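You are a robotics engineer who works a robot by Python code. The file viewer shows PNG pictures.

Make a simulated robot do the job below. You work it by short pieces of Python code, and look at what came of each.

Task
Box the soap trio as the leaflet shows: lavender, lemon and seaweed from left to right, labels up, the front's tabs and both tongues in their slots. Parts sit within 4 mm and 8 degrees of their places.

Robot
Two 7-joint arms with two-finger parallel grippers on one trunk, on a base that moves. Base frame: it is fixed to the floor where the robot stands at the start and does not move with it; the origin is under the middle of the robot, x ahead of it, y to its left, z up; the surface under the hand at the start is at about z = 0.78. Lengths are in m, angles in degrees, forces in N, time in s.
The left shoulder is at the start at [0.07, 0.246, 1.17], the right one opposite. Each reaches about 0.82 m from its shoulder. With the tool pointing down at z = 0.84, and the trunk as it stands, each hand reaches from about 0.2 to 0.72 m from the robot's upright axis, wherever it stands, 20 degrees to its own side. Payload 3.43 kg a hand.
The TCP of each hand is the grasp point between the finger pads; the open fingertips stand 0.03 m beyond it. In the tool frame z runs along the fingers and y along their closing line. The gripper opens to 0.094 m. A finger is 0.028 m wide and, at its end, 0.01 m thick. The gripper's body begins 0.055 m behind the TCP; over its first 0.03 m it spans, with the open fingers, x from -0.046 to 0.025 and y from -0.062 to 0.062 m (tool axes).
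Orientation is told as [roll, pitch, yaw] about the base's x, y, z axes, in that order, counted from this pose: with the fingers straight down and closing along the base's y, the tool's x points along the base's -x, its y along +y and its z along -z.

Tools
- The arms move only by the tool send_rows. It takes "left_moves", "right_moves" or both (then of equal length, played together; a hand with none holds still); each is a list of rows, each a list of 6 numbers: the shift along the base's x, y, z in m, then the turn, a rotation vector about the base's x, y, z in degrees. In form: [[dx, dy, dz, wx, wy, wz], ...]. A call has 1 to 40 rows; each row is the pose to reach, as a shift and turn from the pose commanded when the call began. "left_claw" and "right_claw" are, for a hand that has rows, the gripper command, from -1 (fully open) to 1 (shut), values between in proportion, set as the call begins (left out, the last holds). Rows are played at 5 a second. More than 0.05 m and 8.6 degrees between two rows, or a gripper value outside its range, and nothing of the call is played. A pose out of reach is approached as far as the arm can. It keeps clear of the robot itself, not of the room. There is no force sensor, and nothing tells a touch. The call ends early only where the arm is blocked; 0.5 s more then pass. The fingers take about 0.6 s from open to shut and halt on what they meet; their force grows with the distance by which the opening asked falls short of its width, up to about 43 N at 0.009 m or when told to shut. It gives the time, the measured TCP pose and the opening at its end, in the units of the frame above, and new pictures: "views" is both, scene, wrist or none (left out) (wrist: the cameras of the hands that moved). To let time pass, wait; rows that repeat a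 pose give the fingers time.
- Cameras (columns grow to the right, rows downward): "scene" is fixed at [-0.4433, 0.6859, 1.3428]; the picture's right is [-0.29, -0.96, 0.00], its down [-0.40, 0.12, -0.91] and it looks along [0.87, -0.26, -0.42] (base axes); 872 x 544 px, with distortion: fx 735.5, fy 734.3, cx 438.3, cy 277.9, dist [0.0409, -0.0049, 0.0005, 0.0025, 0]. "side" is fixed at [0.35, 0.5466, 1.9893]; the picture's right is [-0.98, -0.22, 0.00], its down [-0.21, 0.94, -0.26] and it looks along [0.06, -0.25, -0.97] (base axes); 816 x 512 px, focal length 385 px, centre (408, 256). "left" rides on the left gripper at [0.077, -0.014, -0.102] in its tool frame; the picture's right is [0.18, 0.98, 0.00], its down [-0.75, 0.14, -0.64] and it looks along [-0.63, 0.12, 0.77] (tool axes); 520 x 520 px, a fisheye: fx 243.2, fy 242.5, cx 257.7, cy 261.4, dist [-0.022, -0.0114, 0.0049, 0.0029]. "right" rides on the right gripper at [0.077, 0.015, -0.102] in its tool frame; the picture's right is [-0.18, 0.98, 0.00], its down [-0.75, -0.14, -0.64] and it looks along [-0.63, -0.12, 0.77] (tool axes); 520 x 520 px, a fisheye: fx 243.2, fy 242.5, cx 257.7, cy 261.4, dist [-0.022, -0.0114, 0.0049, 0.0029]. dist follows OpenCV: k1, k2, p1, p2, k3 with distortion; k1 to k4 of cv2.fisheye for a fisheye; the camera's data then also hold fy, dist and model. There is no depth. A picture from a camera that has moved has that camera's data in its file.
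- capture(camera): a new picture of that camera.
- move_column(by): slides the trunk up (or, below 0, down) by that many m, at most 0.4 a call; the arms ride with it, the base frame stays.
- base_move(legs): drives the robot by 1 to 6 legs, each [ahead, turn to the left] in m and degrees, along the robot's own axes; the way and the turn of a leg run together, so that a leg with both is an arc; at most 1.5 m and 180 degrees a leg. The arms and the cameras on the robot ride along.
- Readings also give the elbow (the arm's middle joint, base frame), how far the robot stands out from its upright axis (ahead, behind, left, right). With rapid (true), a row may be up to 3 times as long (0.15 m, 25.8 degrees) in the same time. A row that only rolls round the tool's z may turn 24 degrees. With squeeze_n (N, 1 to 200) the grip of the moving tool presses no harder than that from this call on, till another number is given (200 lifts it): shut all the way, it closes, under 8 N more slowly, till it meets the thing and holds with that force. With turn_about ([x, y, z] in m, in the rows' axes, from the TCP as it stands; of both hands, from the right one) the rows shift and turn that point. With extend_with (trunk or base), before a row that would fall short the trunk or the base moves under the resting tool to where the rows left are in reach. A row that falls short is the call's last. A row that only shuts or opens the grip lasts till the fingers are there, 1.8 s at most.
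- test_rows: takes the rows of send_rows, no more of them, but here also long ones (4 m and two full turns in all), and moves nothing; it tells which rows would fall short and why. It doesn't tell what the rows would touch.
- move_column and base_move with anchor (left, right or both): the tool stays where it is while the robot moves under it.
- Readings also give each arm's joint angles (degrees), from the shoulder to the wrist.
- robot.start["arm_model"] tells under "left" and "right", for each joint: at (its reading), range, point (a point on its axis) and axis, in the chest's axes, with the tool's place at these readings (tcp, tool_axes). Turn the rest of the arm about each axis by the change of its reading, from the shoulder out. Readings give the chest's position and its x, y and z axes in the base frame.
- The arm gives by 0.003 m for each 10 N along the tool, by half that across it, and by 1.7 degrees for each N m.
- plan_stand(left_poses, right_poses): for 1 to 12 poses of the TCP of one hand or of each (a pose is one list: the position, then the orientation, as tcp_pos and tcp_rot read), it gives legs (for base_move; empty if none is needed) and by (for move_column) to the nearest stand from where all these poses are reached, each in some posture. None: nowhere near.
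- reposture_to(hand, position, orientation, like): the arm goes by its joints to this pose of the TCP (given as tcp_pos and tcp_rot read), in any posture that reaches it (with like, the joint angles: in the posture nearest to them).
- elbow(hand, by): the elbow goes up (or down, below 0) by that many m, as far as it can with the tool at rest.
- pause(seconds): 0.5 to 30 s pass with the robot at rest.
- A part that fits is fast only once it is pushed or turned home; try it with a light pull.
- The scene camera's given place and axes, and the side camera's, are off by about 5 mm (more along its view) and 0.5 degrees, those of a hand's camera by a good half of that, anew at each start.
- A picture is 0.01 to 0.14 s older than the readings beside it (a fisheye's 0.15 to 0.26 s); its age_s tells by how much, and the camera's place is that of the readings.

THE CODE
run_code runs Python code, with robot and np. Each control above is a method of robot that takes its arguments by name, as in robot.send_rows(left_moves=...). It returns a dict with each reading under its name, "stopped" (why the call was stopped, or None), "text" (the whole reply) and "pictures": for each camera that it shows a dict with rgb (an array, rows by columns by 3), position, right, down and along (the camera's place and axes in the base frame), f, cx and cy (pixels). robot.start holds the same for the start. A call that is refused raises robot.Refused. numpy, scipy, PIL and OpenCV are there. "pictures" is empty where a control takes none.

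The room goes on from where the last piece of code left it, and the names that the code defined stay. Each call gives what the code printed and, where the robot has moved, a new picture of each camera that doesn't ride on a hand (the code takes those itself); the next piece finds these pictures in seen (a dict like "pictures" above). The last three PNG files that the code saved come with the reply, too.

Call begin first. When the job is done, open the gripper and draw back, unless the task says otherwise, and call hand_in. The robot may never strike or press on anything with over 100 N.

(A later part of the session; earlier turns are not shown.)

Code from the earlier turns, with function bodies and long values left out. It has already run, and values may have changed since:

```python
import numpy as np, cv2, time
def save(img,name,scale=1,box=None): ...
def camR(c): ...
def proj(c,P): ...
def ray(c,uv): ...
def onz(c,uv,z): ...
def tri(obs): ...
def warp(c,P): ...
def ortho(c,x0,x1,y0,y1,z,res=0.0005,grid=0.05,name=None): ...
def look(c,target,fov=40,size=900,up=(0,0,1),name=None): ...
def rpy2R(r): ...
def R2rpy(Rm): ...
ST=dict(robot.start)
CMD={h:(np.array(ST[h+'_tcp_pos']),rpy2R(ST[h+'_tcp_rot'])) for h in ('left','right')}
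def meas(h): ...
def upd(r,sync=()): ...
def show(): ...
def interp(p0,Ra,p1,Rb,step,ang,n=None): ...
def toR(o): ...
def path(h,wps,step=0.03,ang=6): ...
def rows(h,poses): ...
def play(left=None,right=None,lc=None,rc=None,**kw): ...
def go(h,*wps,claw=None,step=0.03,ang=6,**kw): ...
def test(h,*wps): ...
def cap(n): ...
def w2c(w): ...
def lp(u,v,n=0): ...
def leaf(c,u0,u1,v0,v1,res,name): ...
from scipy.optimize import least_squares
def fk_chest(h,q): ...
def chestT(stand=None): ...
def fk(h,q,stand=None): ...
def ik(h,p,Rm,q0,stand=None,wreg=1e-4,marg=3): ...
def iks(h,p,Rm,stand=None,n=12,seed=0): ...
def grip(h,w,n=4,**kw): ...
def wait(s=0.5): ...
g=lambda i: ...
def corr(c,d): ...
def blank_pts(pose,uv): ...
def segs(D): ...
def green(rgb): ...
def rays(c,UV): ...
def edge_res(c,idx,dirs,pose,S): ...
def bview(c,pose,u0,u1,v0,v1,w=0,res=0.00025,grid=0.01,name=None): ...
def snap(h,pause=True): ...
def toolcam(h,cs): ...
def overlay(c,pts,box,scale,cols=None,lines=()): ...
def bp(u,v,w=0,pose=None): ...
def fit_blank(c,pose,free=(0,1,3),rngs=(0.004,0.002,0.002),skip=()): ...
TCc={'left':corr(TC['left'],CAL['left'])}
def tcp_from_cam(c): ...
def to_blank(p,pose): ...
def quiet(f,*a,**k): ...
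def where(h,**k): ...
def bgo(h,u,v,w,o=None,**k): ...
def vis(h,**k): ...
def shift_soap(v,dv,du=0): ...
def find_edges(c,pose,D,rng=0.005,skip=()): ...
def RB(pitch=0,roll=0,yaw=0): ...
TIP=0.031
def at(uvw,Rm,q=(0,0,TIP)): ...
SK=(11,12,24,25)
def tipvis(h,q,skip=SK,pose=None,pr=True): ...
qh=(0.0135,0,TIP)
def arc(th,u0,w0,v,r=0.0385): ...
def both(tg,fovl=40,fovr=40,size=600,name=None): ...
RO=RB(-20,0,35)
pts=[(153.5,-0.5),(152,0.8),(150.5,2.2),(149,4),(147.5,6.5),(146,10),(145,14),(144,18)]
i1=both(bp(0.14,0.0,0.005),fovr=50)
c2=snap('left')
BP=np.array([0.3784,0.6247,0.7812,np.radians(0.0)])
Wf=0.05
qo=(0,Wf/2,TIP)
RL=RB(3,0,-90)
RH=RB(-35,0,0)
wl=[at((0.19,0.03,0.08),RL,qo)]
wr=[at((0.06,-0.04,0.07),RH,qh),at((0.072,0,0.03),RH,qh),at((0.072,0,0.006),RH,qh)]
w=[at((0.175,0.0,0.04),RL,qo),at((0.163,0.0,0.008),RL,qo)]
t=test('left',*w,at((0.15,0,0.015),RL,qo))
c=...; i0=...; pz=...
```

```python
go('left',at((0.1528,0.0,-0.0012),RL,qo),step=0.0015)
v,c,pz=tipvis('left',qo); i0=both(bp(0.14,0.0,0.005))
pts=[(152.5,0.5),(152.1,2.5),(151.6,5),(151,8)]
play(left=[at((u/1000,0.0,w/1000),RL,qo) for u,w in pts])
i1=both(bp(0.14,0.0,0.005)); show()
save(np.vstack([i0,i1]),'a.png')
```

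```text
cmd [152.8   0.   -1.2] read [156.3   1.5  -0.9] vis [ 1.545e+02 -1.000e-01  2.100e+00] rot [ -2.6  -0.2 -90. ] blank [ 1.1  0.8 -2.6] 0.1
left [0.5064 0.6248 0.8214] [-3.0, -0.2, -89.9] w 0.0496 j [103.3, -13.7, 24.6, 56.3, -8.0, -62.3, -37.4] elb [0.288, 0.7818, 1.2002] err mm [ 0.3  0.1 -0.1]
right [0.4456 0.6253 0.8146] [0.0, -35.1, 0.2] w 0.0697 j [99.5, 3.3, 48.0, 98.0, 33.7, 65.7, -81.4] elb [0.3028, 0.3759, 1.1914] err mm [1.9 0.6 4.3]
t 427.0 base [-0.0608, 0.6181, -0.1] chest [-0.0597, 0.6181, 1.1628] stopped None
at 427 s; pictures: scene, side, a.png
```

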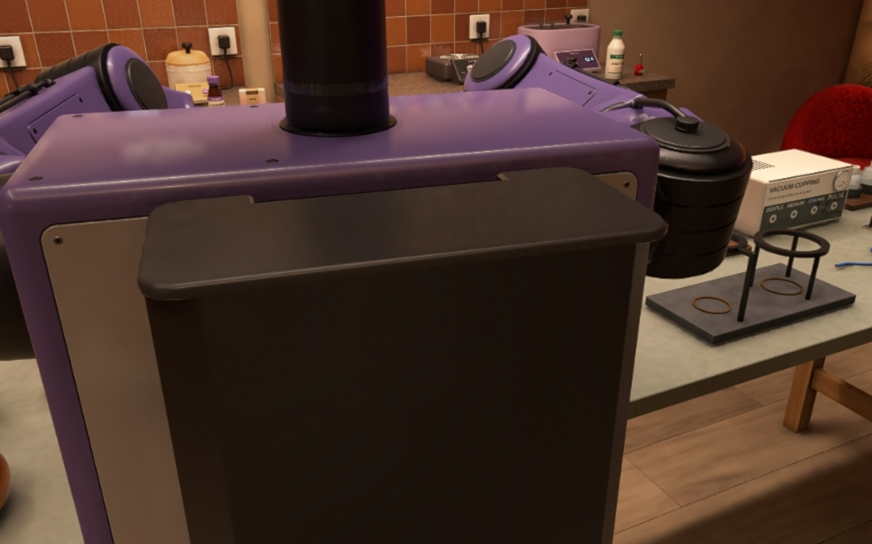

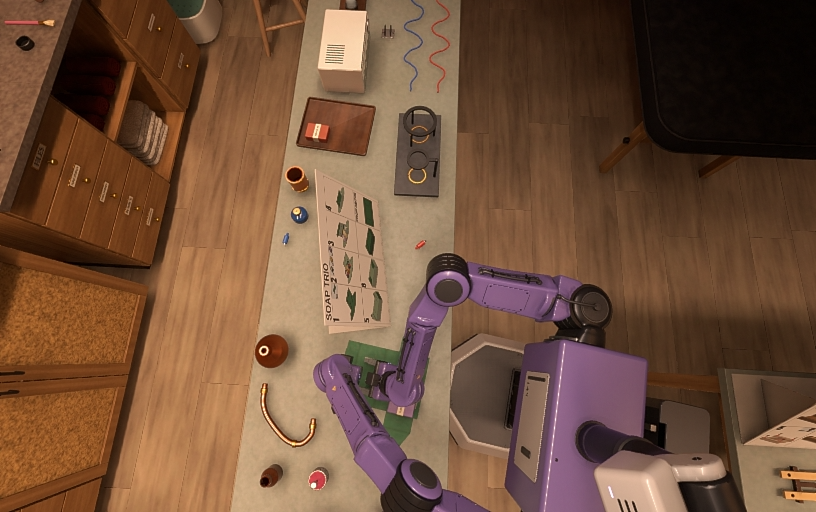

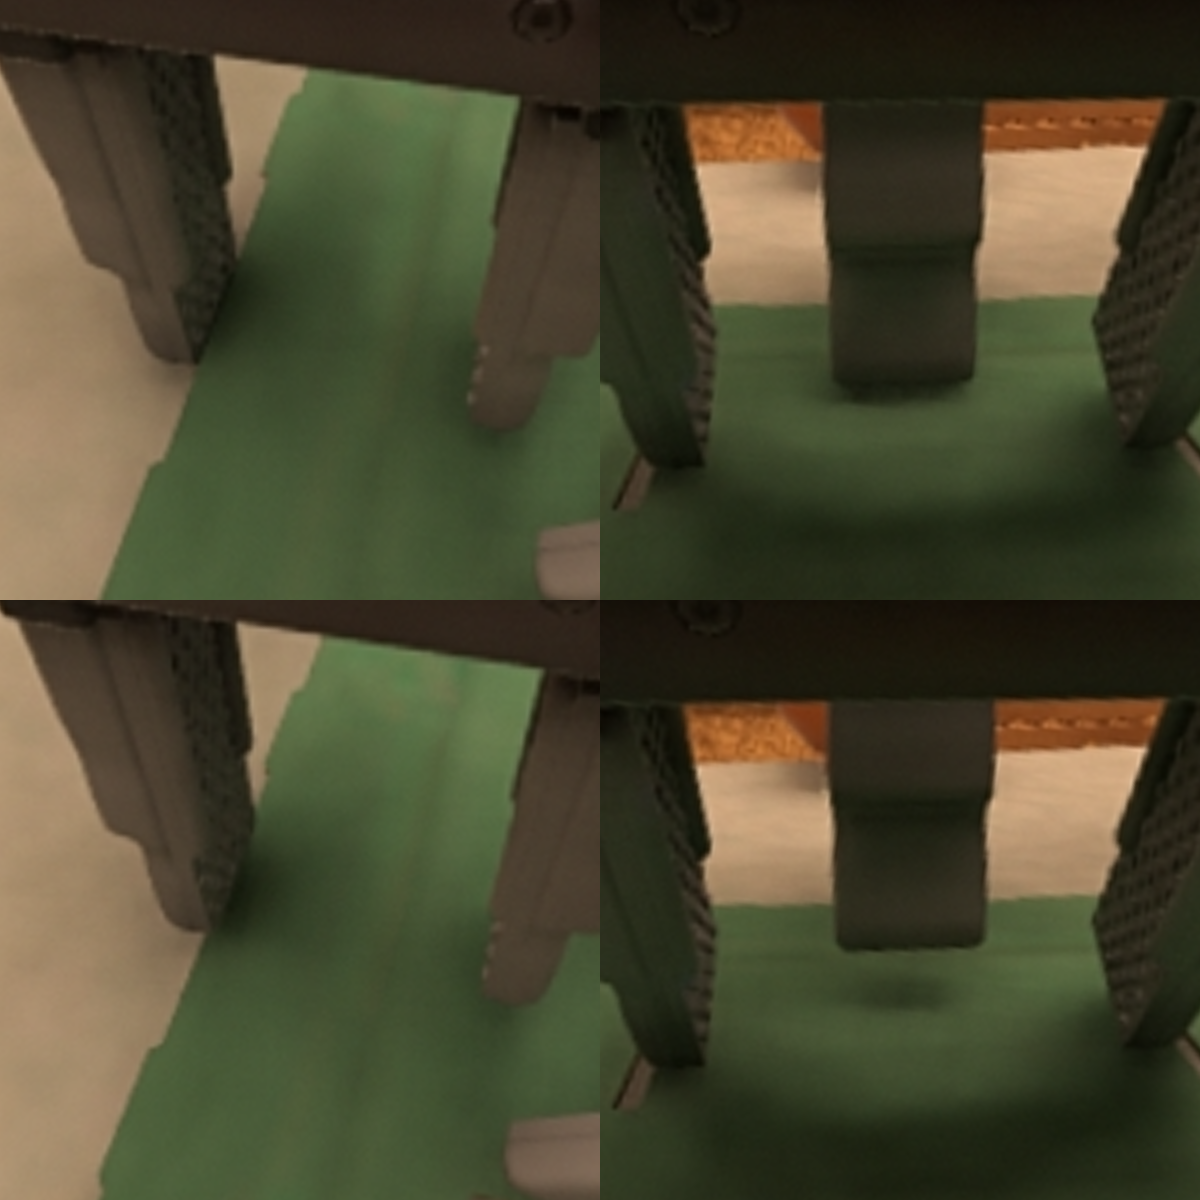

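```python
Wf=0.06; qo=(0,Wf/2,TIP); RL=RB(2.3,0,-90)
go('left',at((0.162,0.0,0.012),RL,qo),claw=w2c(Wf),squeeze_n=20,step=0.004)
go('left',at((0.1575,0.0,0.004),RL,qo),at((0.1575,0.0,-0.0015),RL,qo),step=0.002)
print(ST['left_width']); v,c,pz=tipvis('left',qo)
grip('left',0.046,n=8,squeeze_n=3); print(ST['left_width']); v,c,pz=tipvis('left',qo)
def crop2(tg,fl=16,fr=30,size=400):
    cl=snap('left'); cr=snap('right',False)
    return np.vstack([look(cl,tg,fov=fl,size=size)['rgb'],look(cr,bp(0.15,0.0,0.0),fov=fr,size=size)['rgb']])
ims=[crop2(bp(0.155,0.012,0))]
for w in (0.001,0.0025,0.004):
    go('left',at((0.1575,0.0,w),RL,qo),step=0.003); ims.append(crop2(bp(0.155,0.012,0))); print(w,ST['left_width'],np.round(to_blank(meas('left')[0]+meas('left')[1]@np.array(qo),BP)*1000,1))
save(np.hstack(ims),'a.png')
```

```text
0.0596
cmd [157.5   0.   -1.5] read [158.7  -0.2  -2.4] vis [157.7  -0.7   1.2] rot [ -2.2   0.1 -90.1] blank [ 1.5  0.3 -2.9] 0.0
0.0512
cmd [157.5   0.   -1.5] read [160.3   0.3  -0.7] vis [158.9  -0.8   1. ] rot [ -1.8   0.3 -90. ] blank [ 1.3  0.7 -2.6] 0.1
0.001 0.0465 [158.8  -0.    1.1]
0.0025 0.0465 [157.9   0.4   2.8]
0.004 0.0465 [159.7  -0.5   4.5]
at 442 s; pictures: scene, side, a.png
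```

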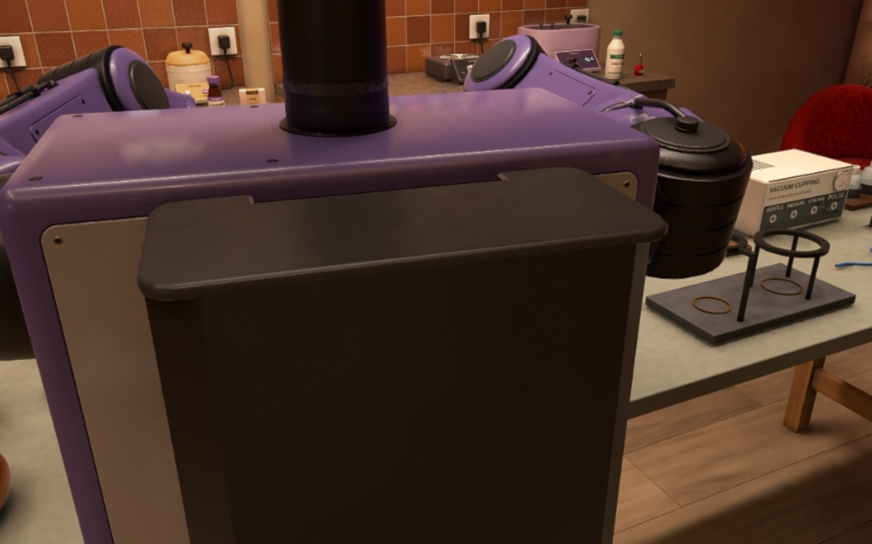

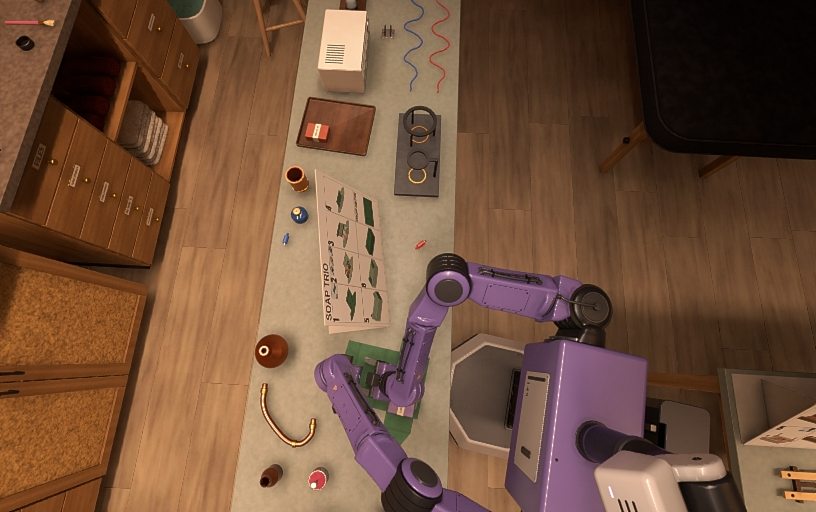

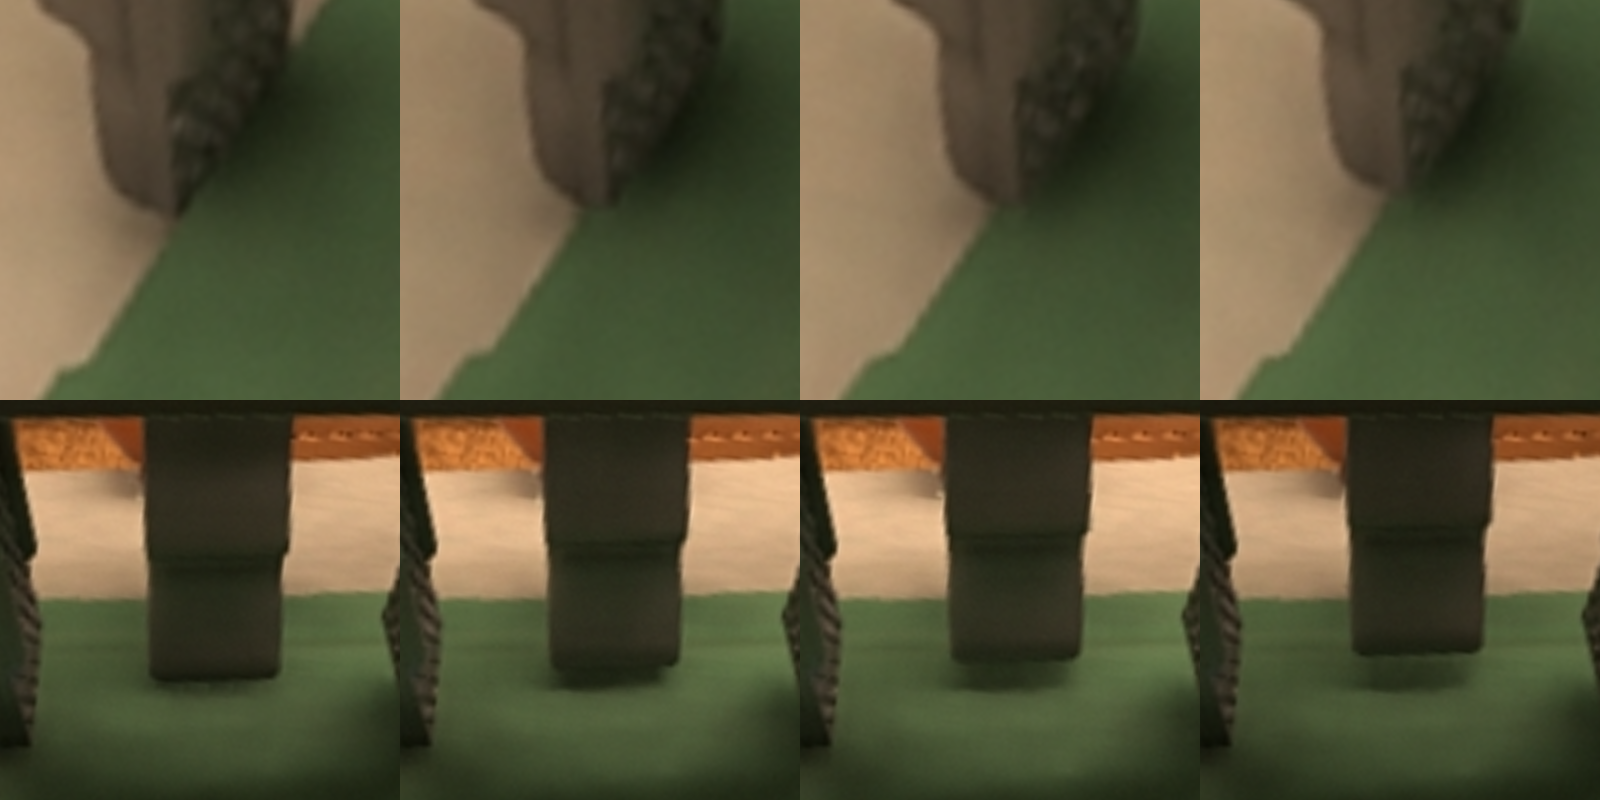

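```python
go('left',at((0.17,0.0,0.04),RL,qo),claw=w2c(0.085),squeeze_n=20)
go('right',at((0.072,0,0.02),RH,qh),step=0.005)
RH2=RB(-10,0,0)
go('right',at((0.04,0,0.06),RH,qh),at((-0.055,0,0.06),RH2,qh),claw=w2c(0.02))
go('right',at((-0.055,0,0.033),RH2,qh),step=0.01)
for w in (0.030,0.028,0.026,0.024,0.023):
    go('right',at((-0.055,0,w),RH2,qh),step=0.001); wait(0.5); print(w,np.round(to_blank(meas('right')[0]+meas('right')[1]@np.array(qh),BP)*1000,1),ST['right_tcp_rot'])
Wf=0.085; qo=(0,Wf/2,TIP); RL=RB(1.8,0,-90)
go('left',at((0.159,0.0,0.005),RL,qo),step=0.01); go('left',at((0.159,0.0,-0.003),RL,qo),step=0.002)
print(ST['left_width']); v,c,pz=tipvis('left',qo)
grip('left',0.068,n=8,squeeze_n=2.5); print(ST['left_width']); v,c,pz=tipvis('left',qo)
i0=both(bp(0.15,0.0,0.005),fovl=30,fovr=30)
play(left=[at((0.159,0,0.003),RL,qo),at((0.1585,0,0.012),RL,qo)]); print(ST['left_width'])
i1=both(bp(0.15,0.0,0.005),fovl=30,fovr=30); show()
save(np.vstack([i0,i1]),'a.png')
```

```text
0.03 [-54.3   1.1  31.1] [-0.1, -9.9, 0.2]
0.028 [-53.9   1.3  28.5] [-0.1, -9.9, 0.2]
0.026 [-55.7   0.4  27.7] [-0.1, -9.9, 0.2]
0.024 [-55.6   0.4  27.5] [-0.1, -10.0, 0.2]
0.023 [-55.6   0.4  27.5] [-0.1, -10.0, 0.2]
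0.0847
cmd [159.   0.  -3.] read [159.5   0.6  -2.6] vis [159.2  -0.2  -0.6] rot [ -1.3  -0.1 -89.9] blank [ 1.2  0.6 -1.6] 0.0
0.0699
cmd [159.   0.  -3.] read [162.5   0.9  -2.3] vis [ 1.622e+02 -1.000e-01 -1.000e-01] rot [ -1.6  -0.2 -89.8] blank [-0.   0.2 -1.8] 0.1
0.07
left [0.4985 0.6269 0.8246] [-1.7, -0.1, -90.0] w 0.07 j [106.7, -13.8, 23.9, 62.1, -9.1, -57.7, -37.0] elb [0.2865, 0.7823, 1.2209] err mm [ 3.1  2.2 -0.9]
right [0.3312 0.6264 0.8426] [0.0, -9.7, 0.0] w 0.0202 j [101.7, 10.5, 57.3, 110.0, 60.8, 69.4, -97.8] elb [0.2973, 0.3424, 1.2085] err mm [-0.1  1.7  5.5]
t 462.1 base [-0.0608, 0.6181, -0.1] chest [-0.0579, 0.6169, 1.1642] stopped None
at 462 s; pictures: scene, side, a.png
```

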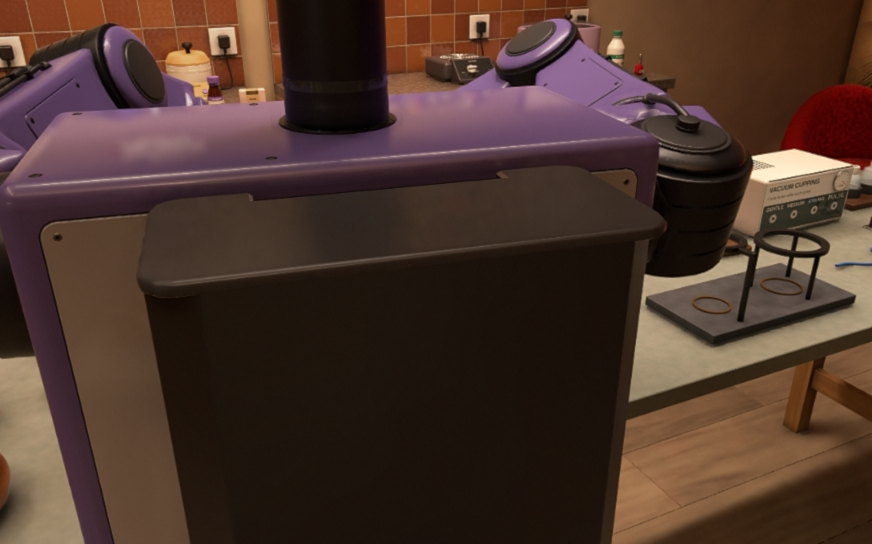

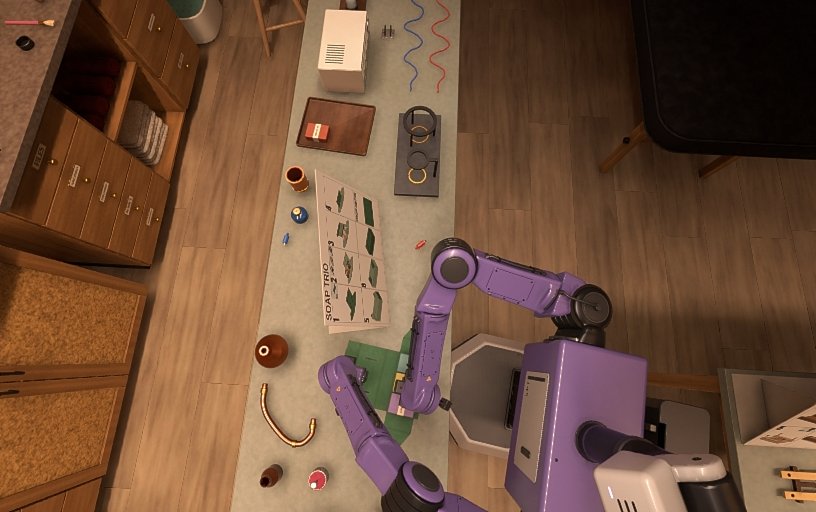

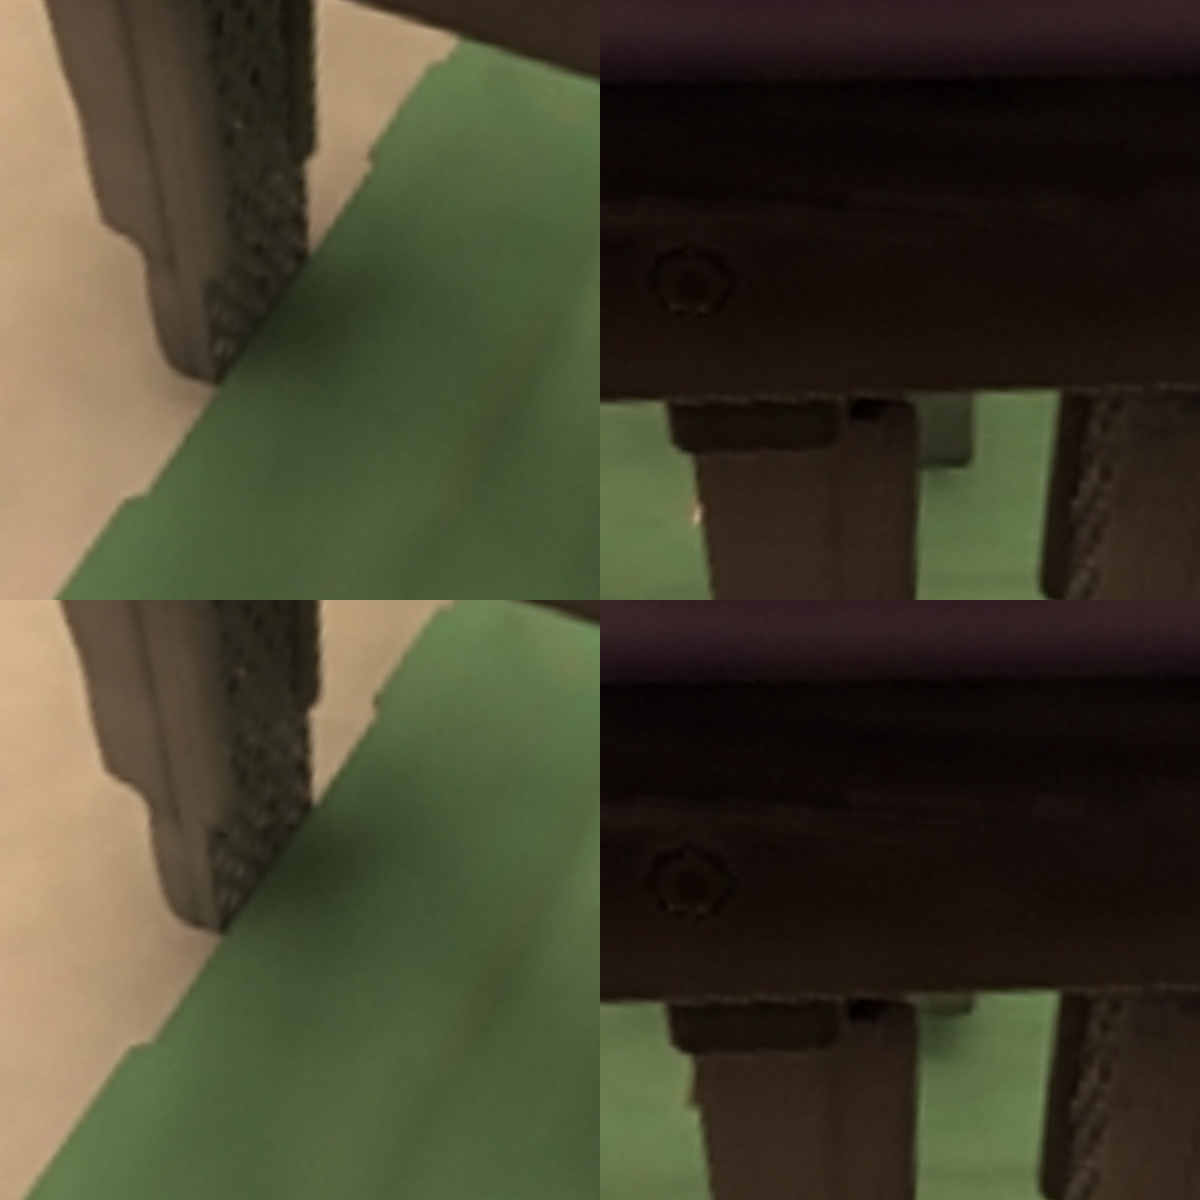

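```python
U0,LW,LL,LF=-0.0015,0.040,0.080,0.0368
V0,SW,ST_,STp=0.0875,0.041,0.040,0.0112
def chain(a):
    p=np.array([U0,0.]); t=0; out=[p.copy()]
    for L,x in zip((LW,LL,LF),a): t+=np.radians(x); p=p+L*np.array([np.cos(t),np.sin(t)]); out.append(p.copy())
    return np.array(out)
def schain(a):
    p=np.array([V0,0.]); t=0; out=[p.copy()]
    for L,x in zip((SW,ST_,STp),a): t+=np.radians(x); p=p+L*np.array([np.cos(t),np.sin(t)]); out.append(p.copy())
    return np.array(out)
def model(a=(0,0,0),l=(0,0,0),r=(0,0,0)):
    Ls=[]; C=chain(a); W=0.0854
    f=lambda p,v:[p[0],v,p[1]]
    for s in (1,-1): Ls.append([f(p,s*W) for p in C])
    for p in C[:3]: Ls.append([f(p,W),f(p,-W)])
    e=C[3]; e2=e+(C[3]-C[2])/LF*0.0019
    Ls.append([f(e,W),f(e,.06),f(e2,.06),f(e2,.034),f(e,.034),f(e,-.034),f(e2,-.034),f(e2,-.06),f(e,-.06),f(e,-W)])
    d=(C[2]-C[1])/LL
    for s in (1,-1):
        a0=C[1]+d*0.0215; a1=C[1]+d*0.0585
        Ls.append([f(a0,s*.0442),f(a1,s*.0442),f(a1,s*.0478),f(a0,s*.0478),f(a0,s*.0442)])
        Ls.append([[-.0801,s*.033,0],[-.0801,s*.062,0],[-.0836,s*.062,0],[-.0836,s*.033,0],[-.0801,s*.033,0]])
    Ls.append([[-.0818,V0,0],[-.0936,V0,0],[-.0936,-V0,0],[-.0818,-V0,0]])
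    m=-0.0414; hw=[.0404,.0404,.0168,.0128]
    for s,ang in ((1,l),(-1,r)):
        Sx=schain(ang)
        for k in (1,-1): Ls.append([[m+k*h,s*p[0],p[1]] for h,p in zip(hw,Sx)])
        for h,p in zip(hw,Sx): Ls.append([[m+h,s*p[0],p[1]],[m-h,s*p[0],p[1]]])
    return [np.array(x,float) for x in Ls]
def draw(vc,Ls,pose=None,col=(255,0,0),img=None):
    img=(vc['rgb'] if img is None else img).copy(); pose=BP if pose is None else pose
    for L in Ls:
        Pw=blank_pts(pose,L); ok=((Pw-vc['position'])@vc['along'])>0.01
        uv=proj(vc,Pw)
        for i in range(len(uv)-1):
            if ok[i] and ok[i+1] and np.abs(uv[i:i+2]).max()<1e4: cv2.line(img,tuple(np.round(uv[i]*16).astype(int)),tuple(np.round(uv[i+1]*16).astype(int)),col,1,cv2.LINE_AA,4)
    return img
c=snap('left'); vc=look(c,bp(0.06,0.06,0),fov=85,size=1000)
save(draw(vc,model((5,0,0))),'a.png')
```

```text
at 463 s; pictures: scene, side, a.png
```

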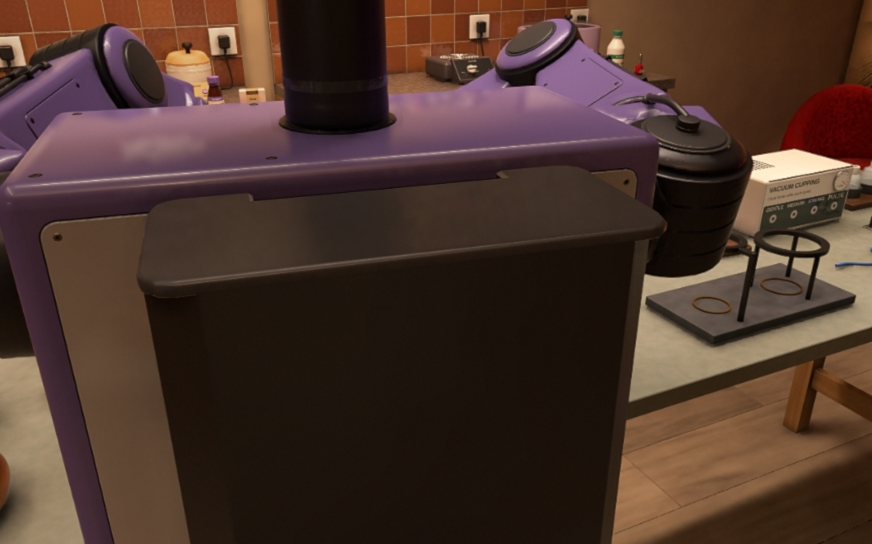

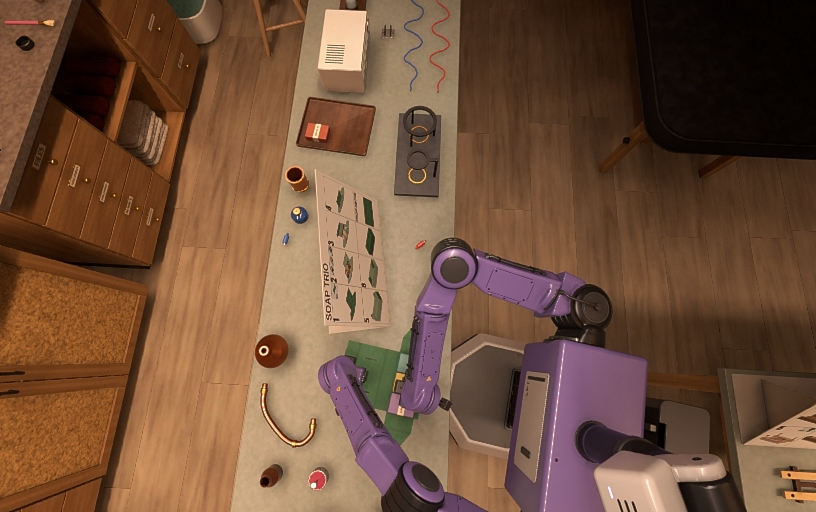

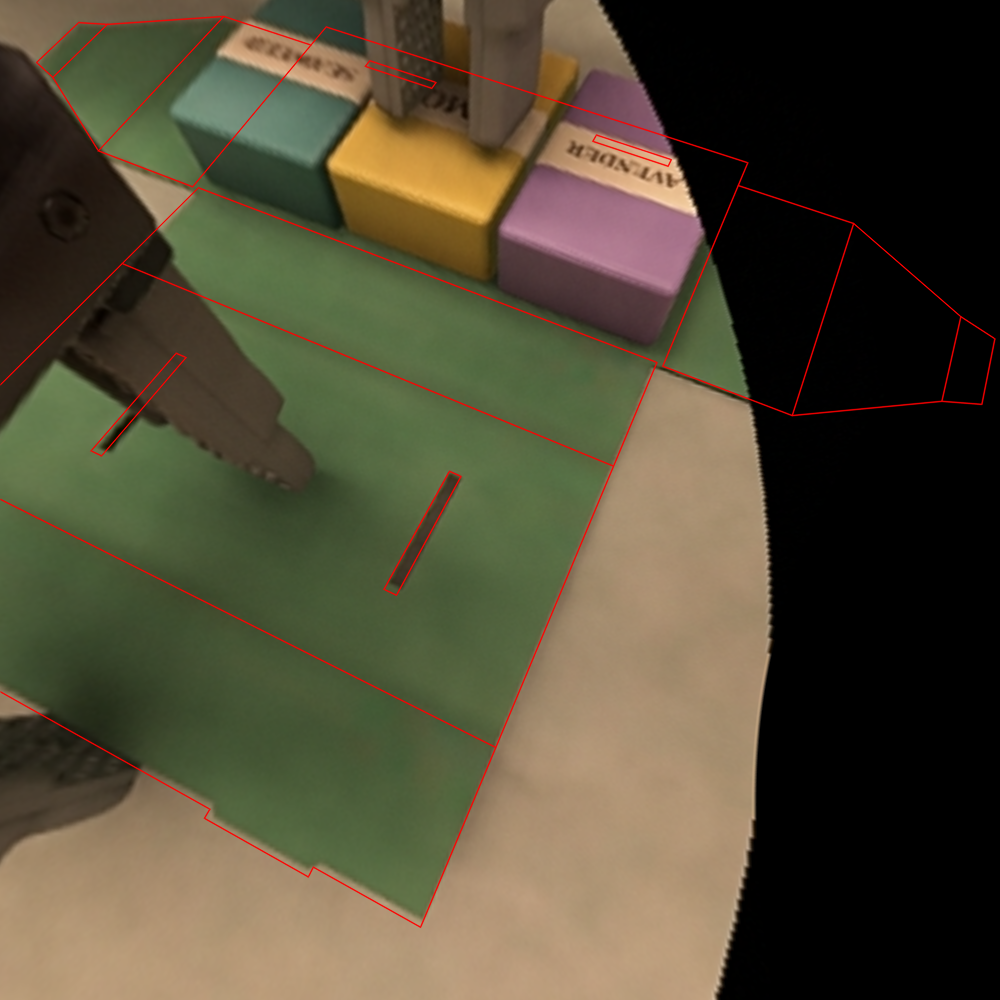

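```python
qo=(0,0.035,TIP)
print(np.round(to_blank(CMD['left'][0]+CMD['left'][1]@np.array(qo),BP)*1000,1))
def darc(th,r): t=np.radians(th); return (U0+r*np.cos(t),0,r*np.sin(t))
play(left=[at(darc(th,0.1532),RL,qo) for th in np.arange(6,22.1,1.6)]); print(ST['left_width'])
c=snap('left'); vc=look(c,bp(0.06,0.06,0.02),fov=85,size=1000); show()
save(draw(vc,model((22,0,0))),'a.png')
```

```text
[151.    0.   12.2]
0.068
left [0.4875 0.6249 0.871 ] [-1.5, -0.1, -89.8] w 0.068 j [115.5, -12.5, 26.1, 70.2, -7.7, -58.3, -35.5] elb [0.276, 0.7874, 1.2587] err mm [2.6 0.2 0.3]
right [0.331  0.6266 0.8426] [0.0, -9.8, 0.2] w 0.0202 j [101.7, 10.5, 57.3, 110.0, 60.8, 69.4, -97.8] elb [0.2944, 0.3447, 1.2081] err mm [-0.3  1.9  5.5]
t 465.7 base [-0.0608, 0.6181, -0.1] chest [-0.0593, 0.6174, 1.1645] stopped None
at 466 s; pictures: scene, side, a.png
```

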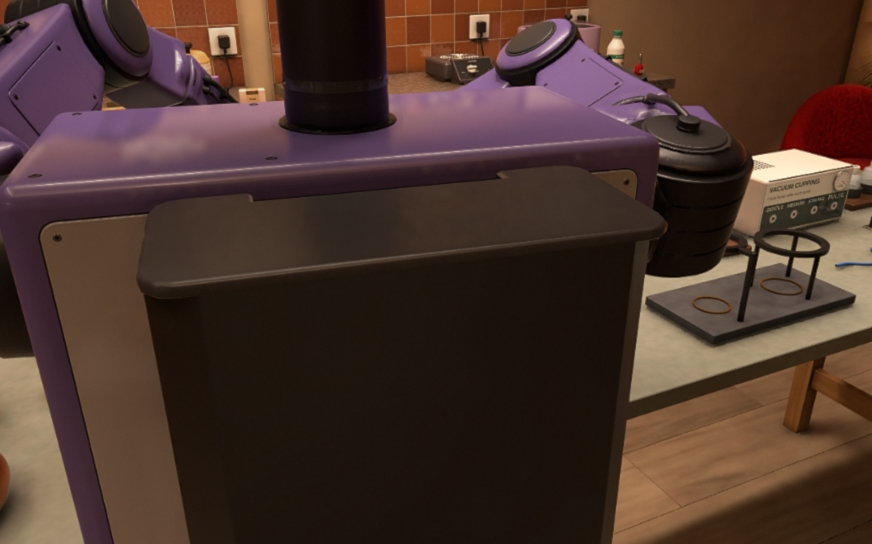

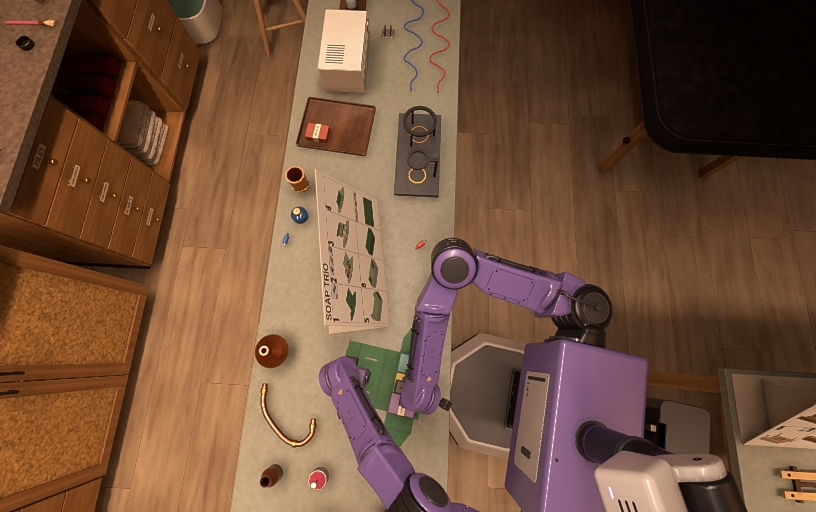

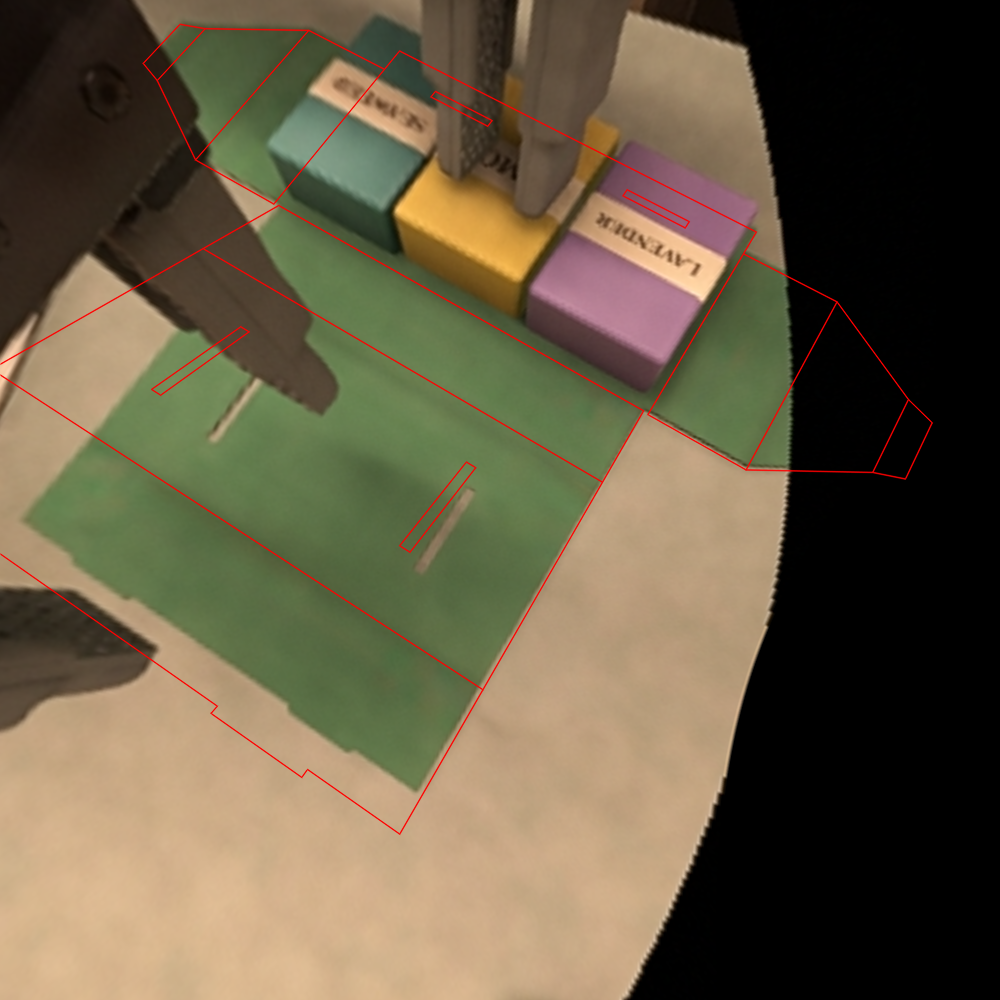

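```python
def fit_model(obs,x0,names,base=None,prior=None):
    # obs: list of (cam, uv, fn(state)->uvw)
    st0=dict(a0=0,a1=0,a2=0,l0=0,l1=0,l2=0,r0=0,r1=0,r2=0,dx=0,dy=0,dz=0,da=0); st0.update(base or {})
    def f(x):
        st=dict(st0); st.update(zip(names,x)); pose=BP+[st['dx']/1000,st['dy']/1000,st['dz']/1000,np.radians(st['da'])]
        r=[proj(c,blank_pts(pose,fn(st)))-np.array(uv) for c,uv,fn in obs]
        return np.r_[np.concatenate(r),[ (st[k]-0)/1.0 for k in names if k in('dx','dy','dz','da')]]
    s=least_squares(f,x0); print(dict(zip(names,np.round(s.x,1))),'res',np.round(s.fun[:2*len(obs)],1)); return s.x
def CP(i,v,t=0):
    def fn(st):
        C=chain((st['a0'],st['a1'],st['a2'])); p=C[i] if t==0 else C[i]+(C[i+1]-C[i])/np.linalg.norm(C[i+1]-C[i])*t
        return [p[0],v,p[1]]
    return fn
def FP(u,v,w=0): return lambda st:[u,v,w]
fit_model([(vc,(416,791),CP(3,.0854)),(vc,(22,520),CP(3,-.0854)),(vc,(421,572),CP(1,.046,.0585)),(vc,(471,489),CP(1,.046,.0215)),(vc,(213,440),CP(1,-.046,.0585)),(vc,(644,410),FP(-.001,.0854)),(vc,(747,465),FP(-.001,.1285)),(vc,(196,160),FP(-.001,-.1285))],[1,0,0,0,0,0,0],['a0','a1','a2','dx','dy','dz','da'])
```

```text
{'a0': np.float64(-13.8), 'a1': np.float64(22.0), 'a2': np.float64(-9.1), 'dx': np.float64(-1.2), 'dy': np.float64(-0.0), 'dz': np.float64(-0.4), 'da': np.float64(0.2)} res [ 3.  -1.7 -0.9 -2.  -3.8  0.4  1.6  1.5 -0.9  3.4  0.  -1.3  0.   1.2
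  0.7 -0.9]
at 466 s; pictures: none, as the robot has not moved
```

```python
Wf=0.09; qo=(0,Wf/2,TIP); RL=RB(1.7,0,-90)
go('left',at((0.16,0.0,0.04),RL,qo),claw=w2c(Wf),squeeze_n=20)
go('left',at((0.158,0.0,0.005),RL,qo),step=0.01); go('left',at((0.158,0.0,-0.003),RL,qo),step=0.002)
print(ST['left_width']); v,c,pz=tipvis('left',qo)
grip('left',0.058,n=8,squeeze_n=2.5); print(ST['left_width']); v,c,pz=tipvis('left',qo)
play(left=[at((0.158,0,0.003),RL,qo),at((0.1575,0,0.012),RL,qo)]); print(ST['left_width'])
for rng in (np.arange(6,12.1,2),np.arange(14,20.1,2)):
    if ST['left_width']<0.0595: break
    play(left=[at(darc(th,0.159),RL,qo) for th in rng]); print(rng[-1],ST['left_width'],np.round(to_blank(meas('left')[0]+meas('left')[1]@np.array([0,ST['left_width']/2,TIP]),BP)*1000,1))
c=snap('left'); vc=look(c,bp(0.08,0.04,0.03),fov=85,size=1000); show()
save(draw(vc,model((20,0,0))),'a.png')
```

```text
0.0899
cmd [158.   0.  -3.] read [158.   -0.8  -1.5] vis [ 1.594e+02 -1.000e-01 -2.000e-01] rot [ -1.3  -0.1 -89.8] blank [-1.1 -0.8 -1.7] 0.1
0.0728
cmd [158.   0.  -3.] read [160.3   0.5  -2.1] vis [163.4   0.   -0.8] rot [ -1.4   0.1 -90. ] blank [-1.8  0.7 -2.4] 0.1
0.073
12.0 0.0729 [148.2  -0.3  31.3]
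20.0 0.0677 [140.6   2.1  55.7]
left [0.4859 0.6266 0.8686] [-1.4, 0.2, -90.0] w 0.0677 j [115.2, -12.1, 26.5, 70.7, -9.0, -57.9, -35.0] elb [0.2755, 0.789, 1.2614] err mm [3.6 1.9 0.7]
right [0.3309 0.6267 0.8426] [0.0, -9.8, 0.1] w 0.0202 j [101.8, 10.6, 57.4, 110.1, 60.9, 69.5, -97.9] elb [0.2984, 0.3396, 1.2106] err mm [-0.4  2.   5.5]
t 482.4 base [-0.0609, 0.6181, -0.1] chest [-0.0584, 0.6186, 1.1631] stopped None
at 483 s; pictures: scene, side, a.png
```

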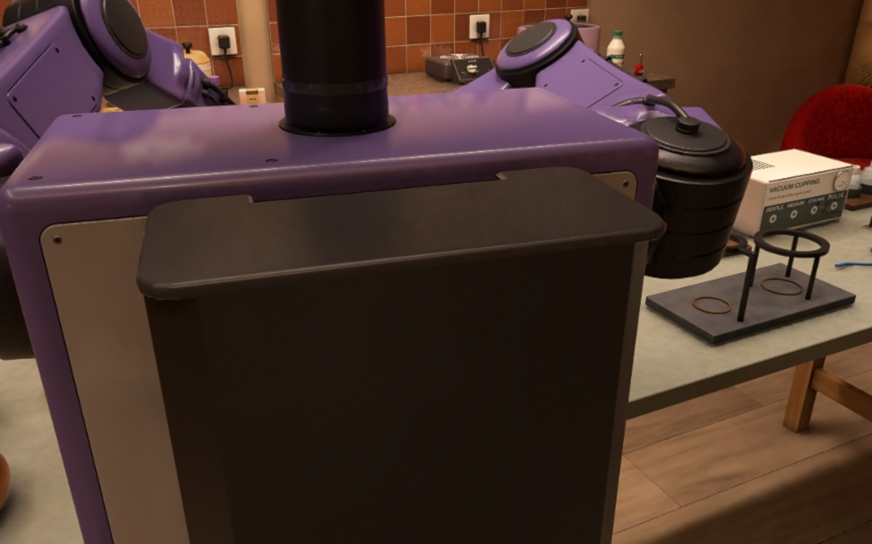

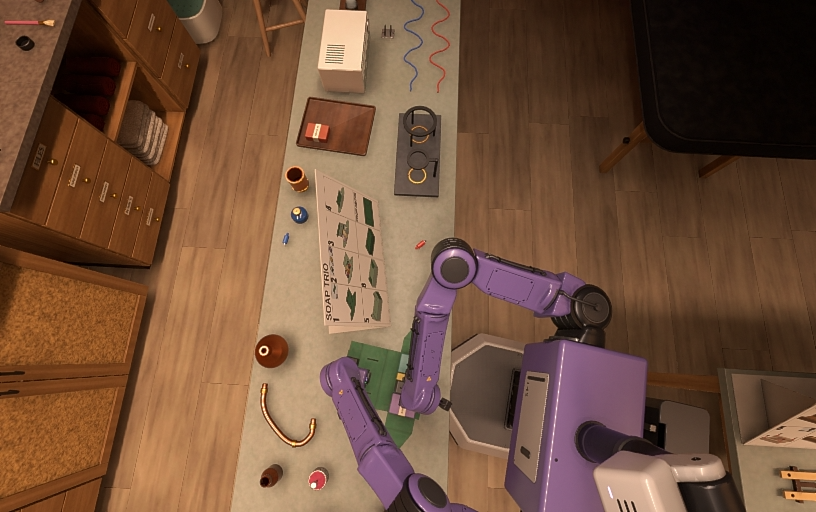

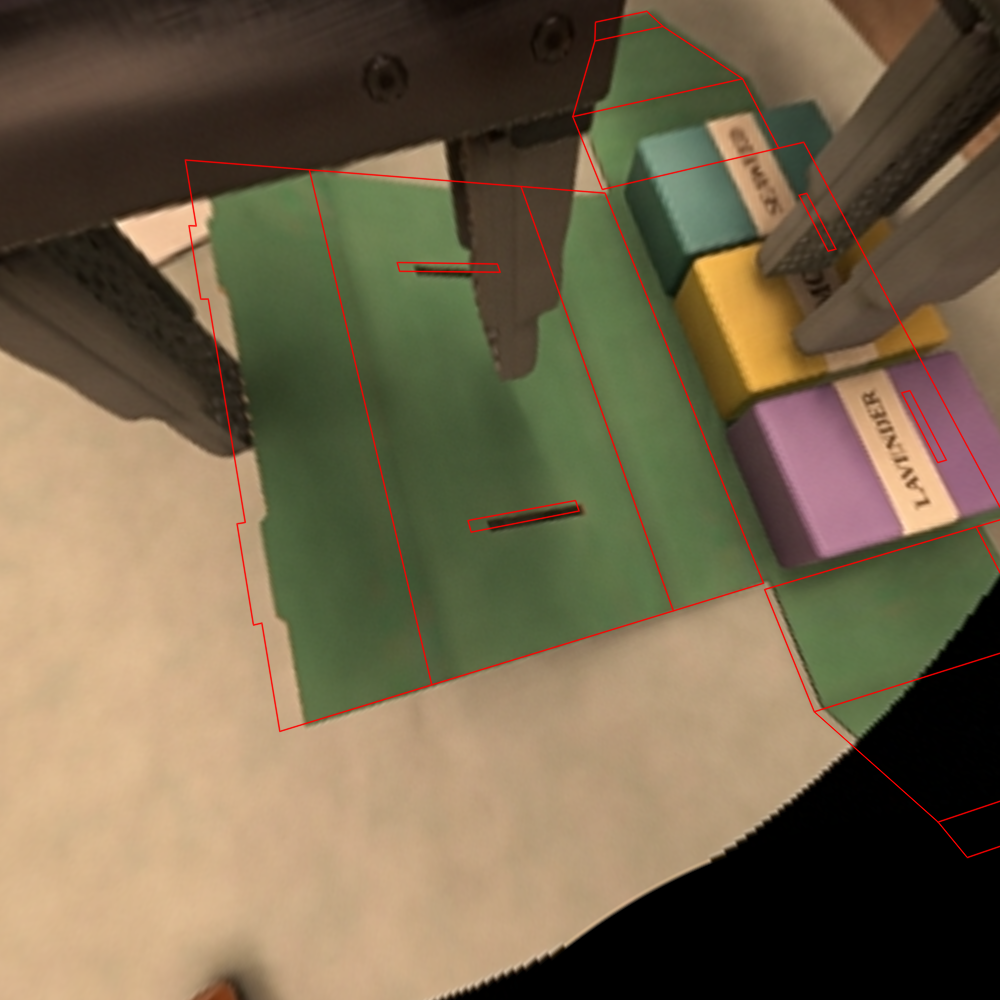

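```python
x=fit_model([(vc,(304,724),CP(3,.0854)),(vc,(213,200),CP(3,-.0854)),(vc,(487,527),CP(1,.046,.0585)),(vc,(581,510),CP(1,.046,.0215)),(vc,(415,270),CP(1,-.046,.0585)),(vc,(767,583),FP(-.001,.0854)),(vc,(824,707),FP(-.001,.1285)),(vc,(577,117),FP(-.001,-.1285)),(vc,(320,173),CP(2,-.0854))],[10,5,5,0,0,0,0],['a0','a1','a2','dx','dy','dz','da'])
cr=snap('right',False); save(cr['rgb'][::-1,::-1].copy(),'b.png',2)
save(draw(vc,model(x[:3]),BP+[x[3]/1000,x[4]/1000,x[5]/1000,np.radians(x[6])]),'a.png')
```

```text
{'a0': np.float64(12.2), 'a1': np.float64(11.7), 'a2': np.float64(-24.1), 'dx': np.float64(-3.3), 'dy': np.float64(0.5), 'dz': np.float64(-1.3), 'da': np.float64(0.2)} res [ 4.8  0.1 -0.  -2.6 -5.6  0.1  1.4 -1.  -6.   1.7  2.9 -0.9 -1.6  2.
  1.5  1.4  1.2 -0.5]
at 485 s; pictures: b.png, a.png
```

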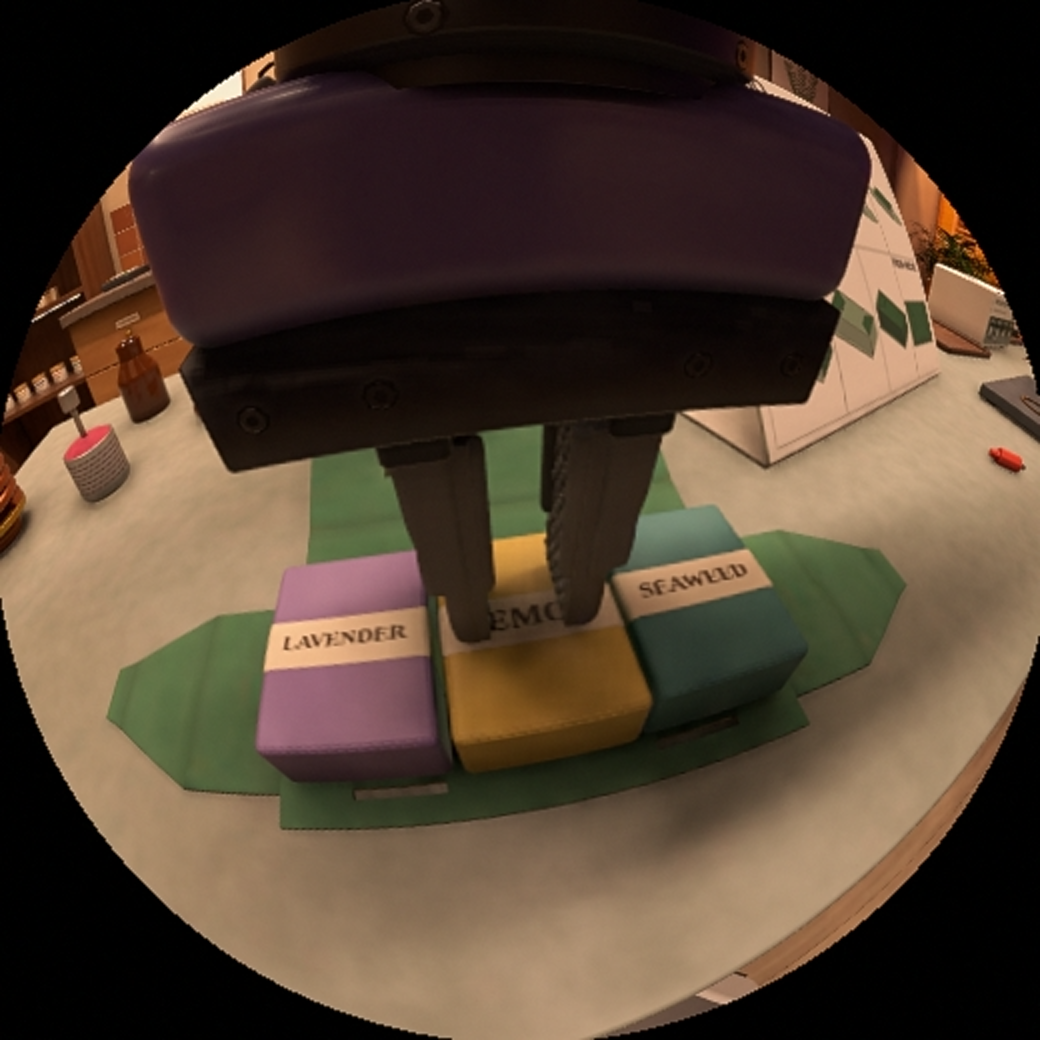

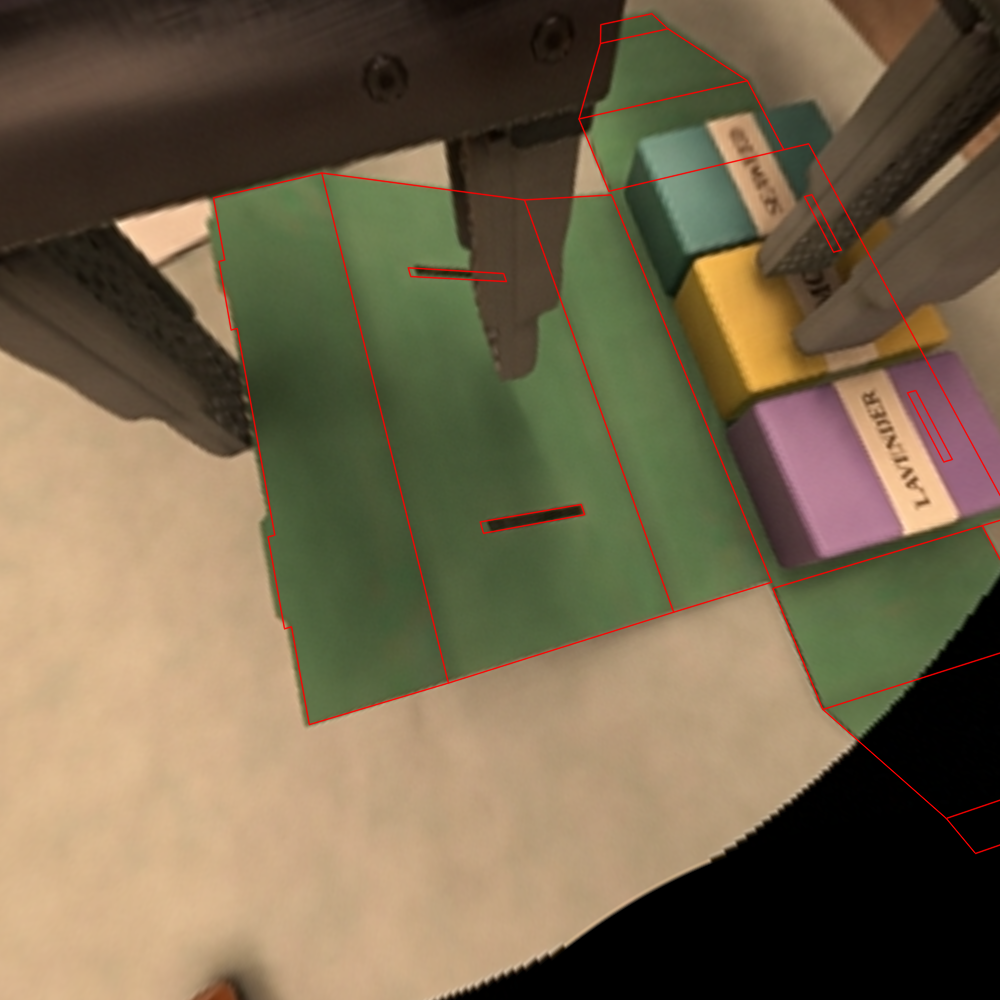

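```python
def padnow(h='left',s=1): return to_blank(meas(h)[0]+meas(h)[1]@np.array([0,s*ST[h+'_width']/2,TIP]),BP)
off=np.array([0.0075,0,-0.001])
ims=[]
for rng in (np.arange(23,31.1,2),np.arange(33,45.1,2)):
    play(left=[at(np.array(darc(th,0.1532))+off,RL,qo) for th in rng],lc=w2c(0.062),squeeze_n=1.5); print(rng[-1],ST['left_width'],np.round(padnow()*1000,1))
    c=snap('left'); vc=look(c,bp(0.08,0.02,0.05),fov=85,size=750); ims.append(draw(vc,model((rng[-1],0,0))))
save(np.hstack(ims),'a.png')
```

```text
31.0 0.0622 [124.8   0.8  79.3]
45.0 0.0618 [101.2   1.8 106.4]
at 491 s; pictures: scene, side, a.png
```

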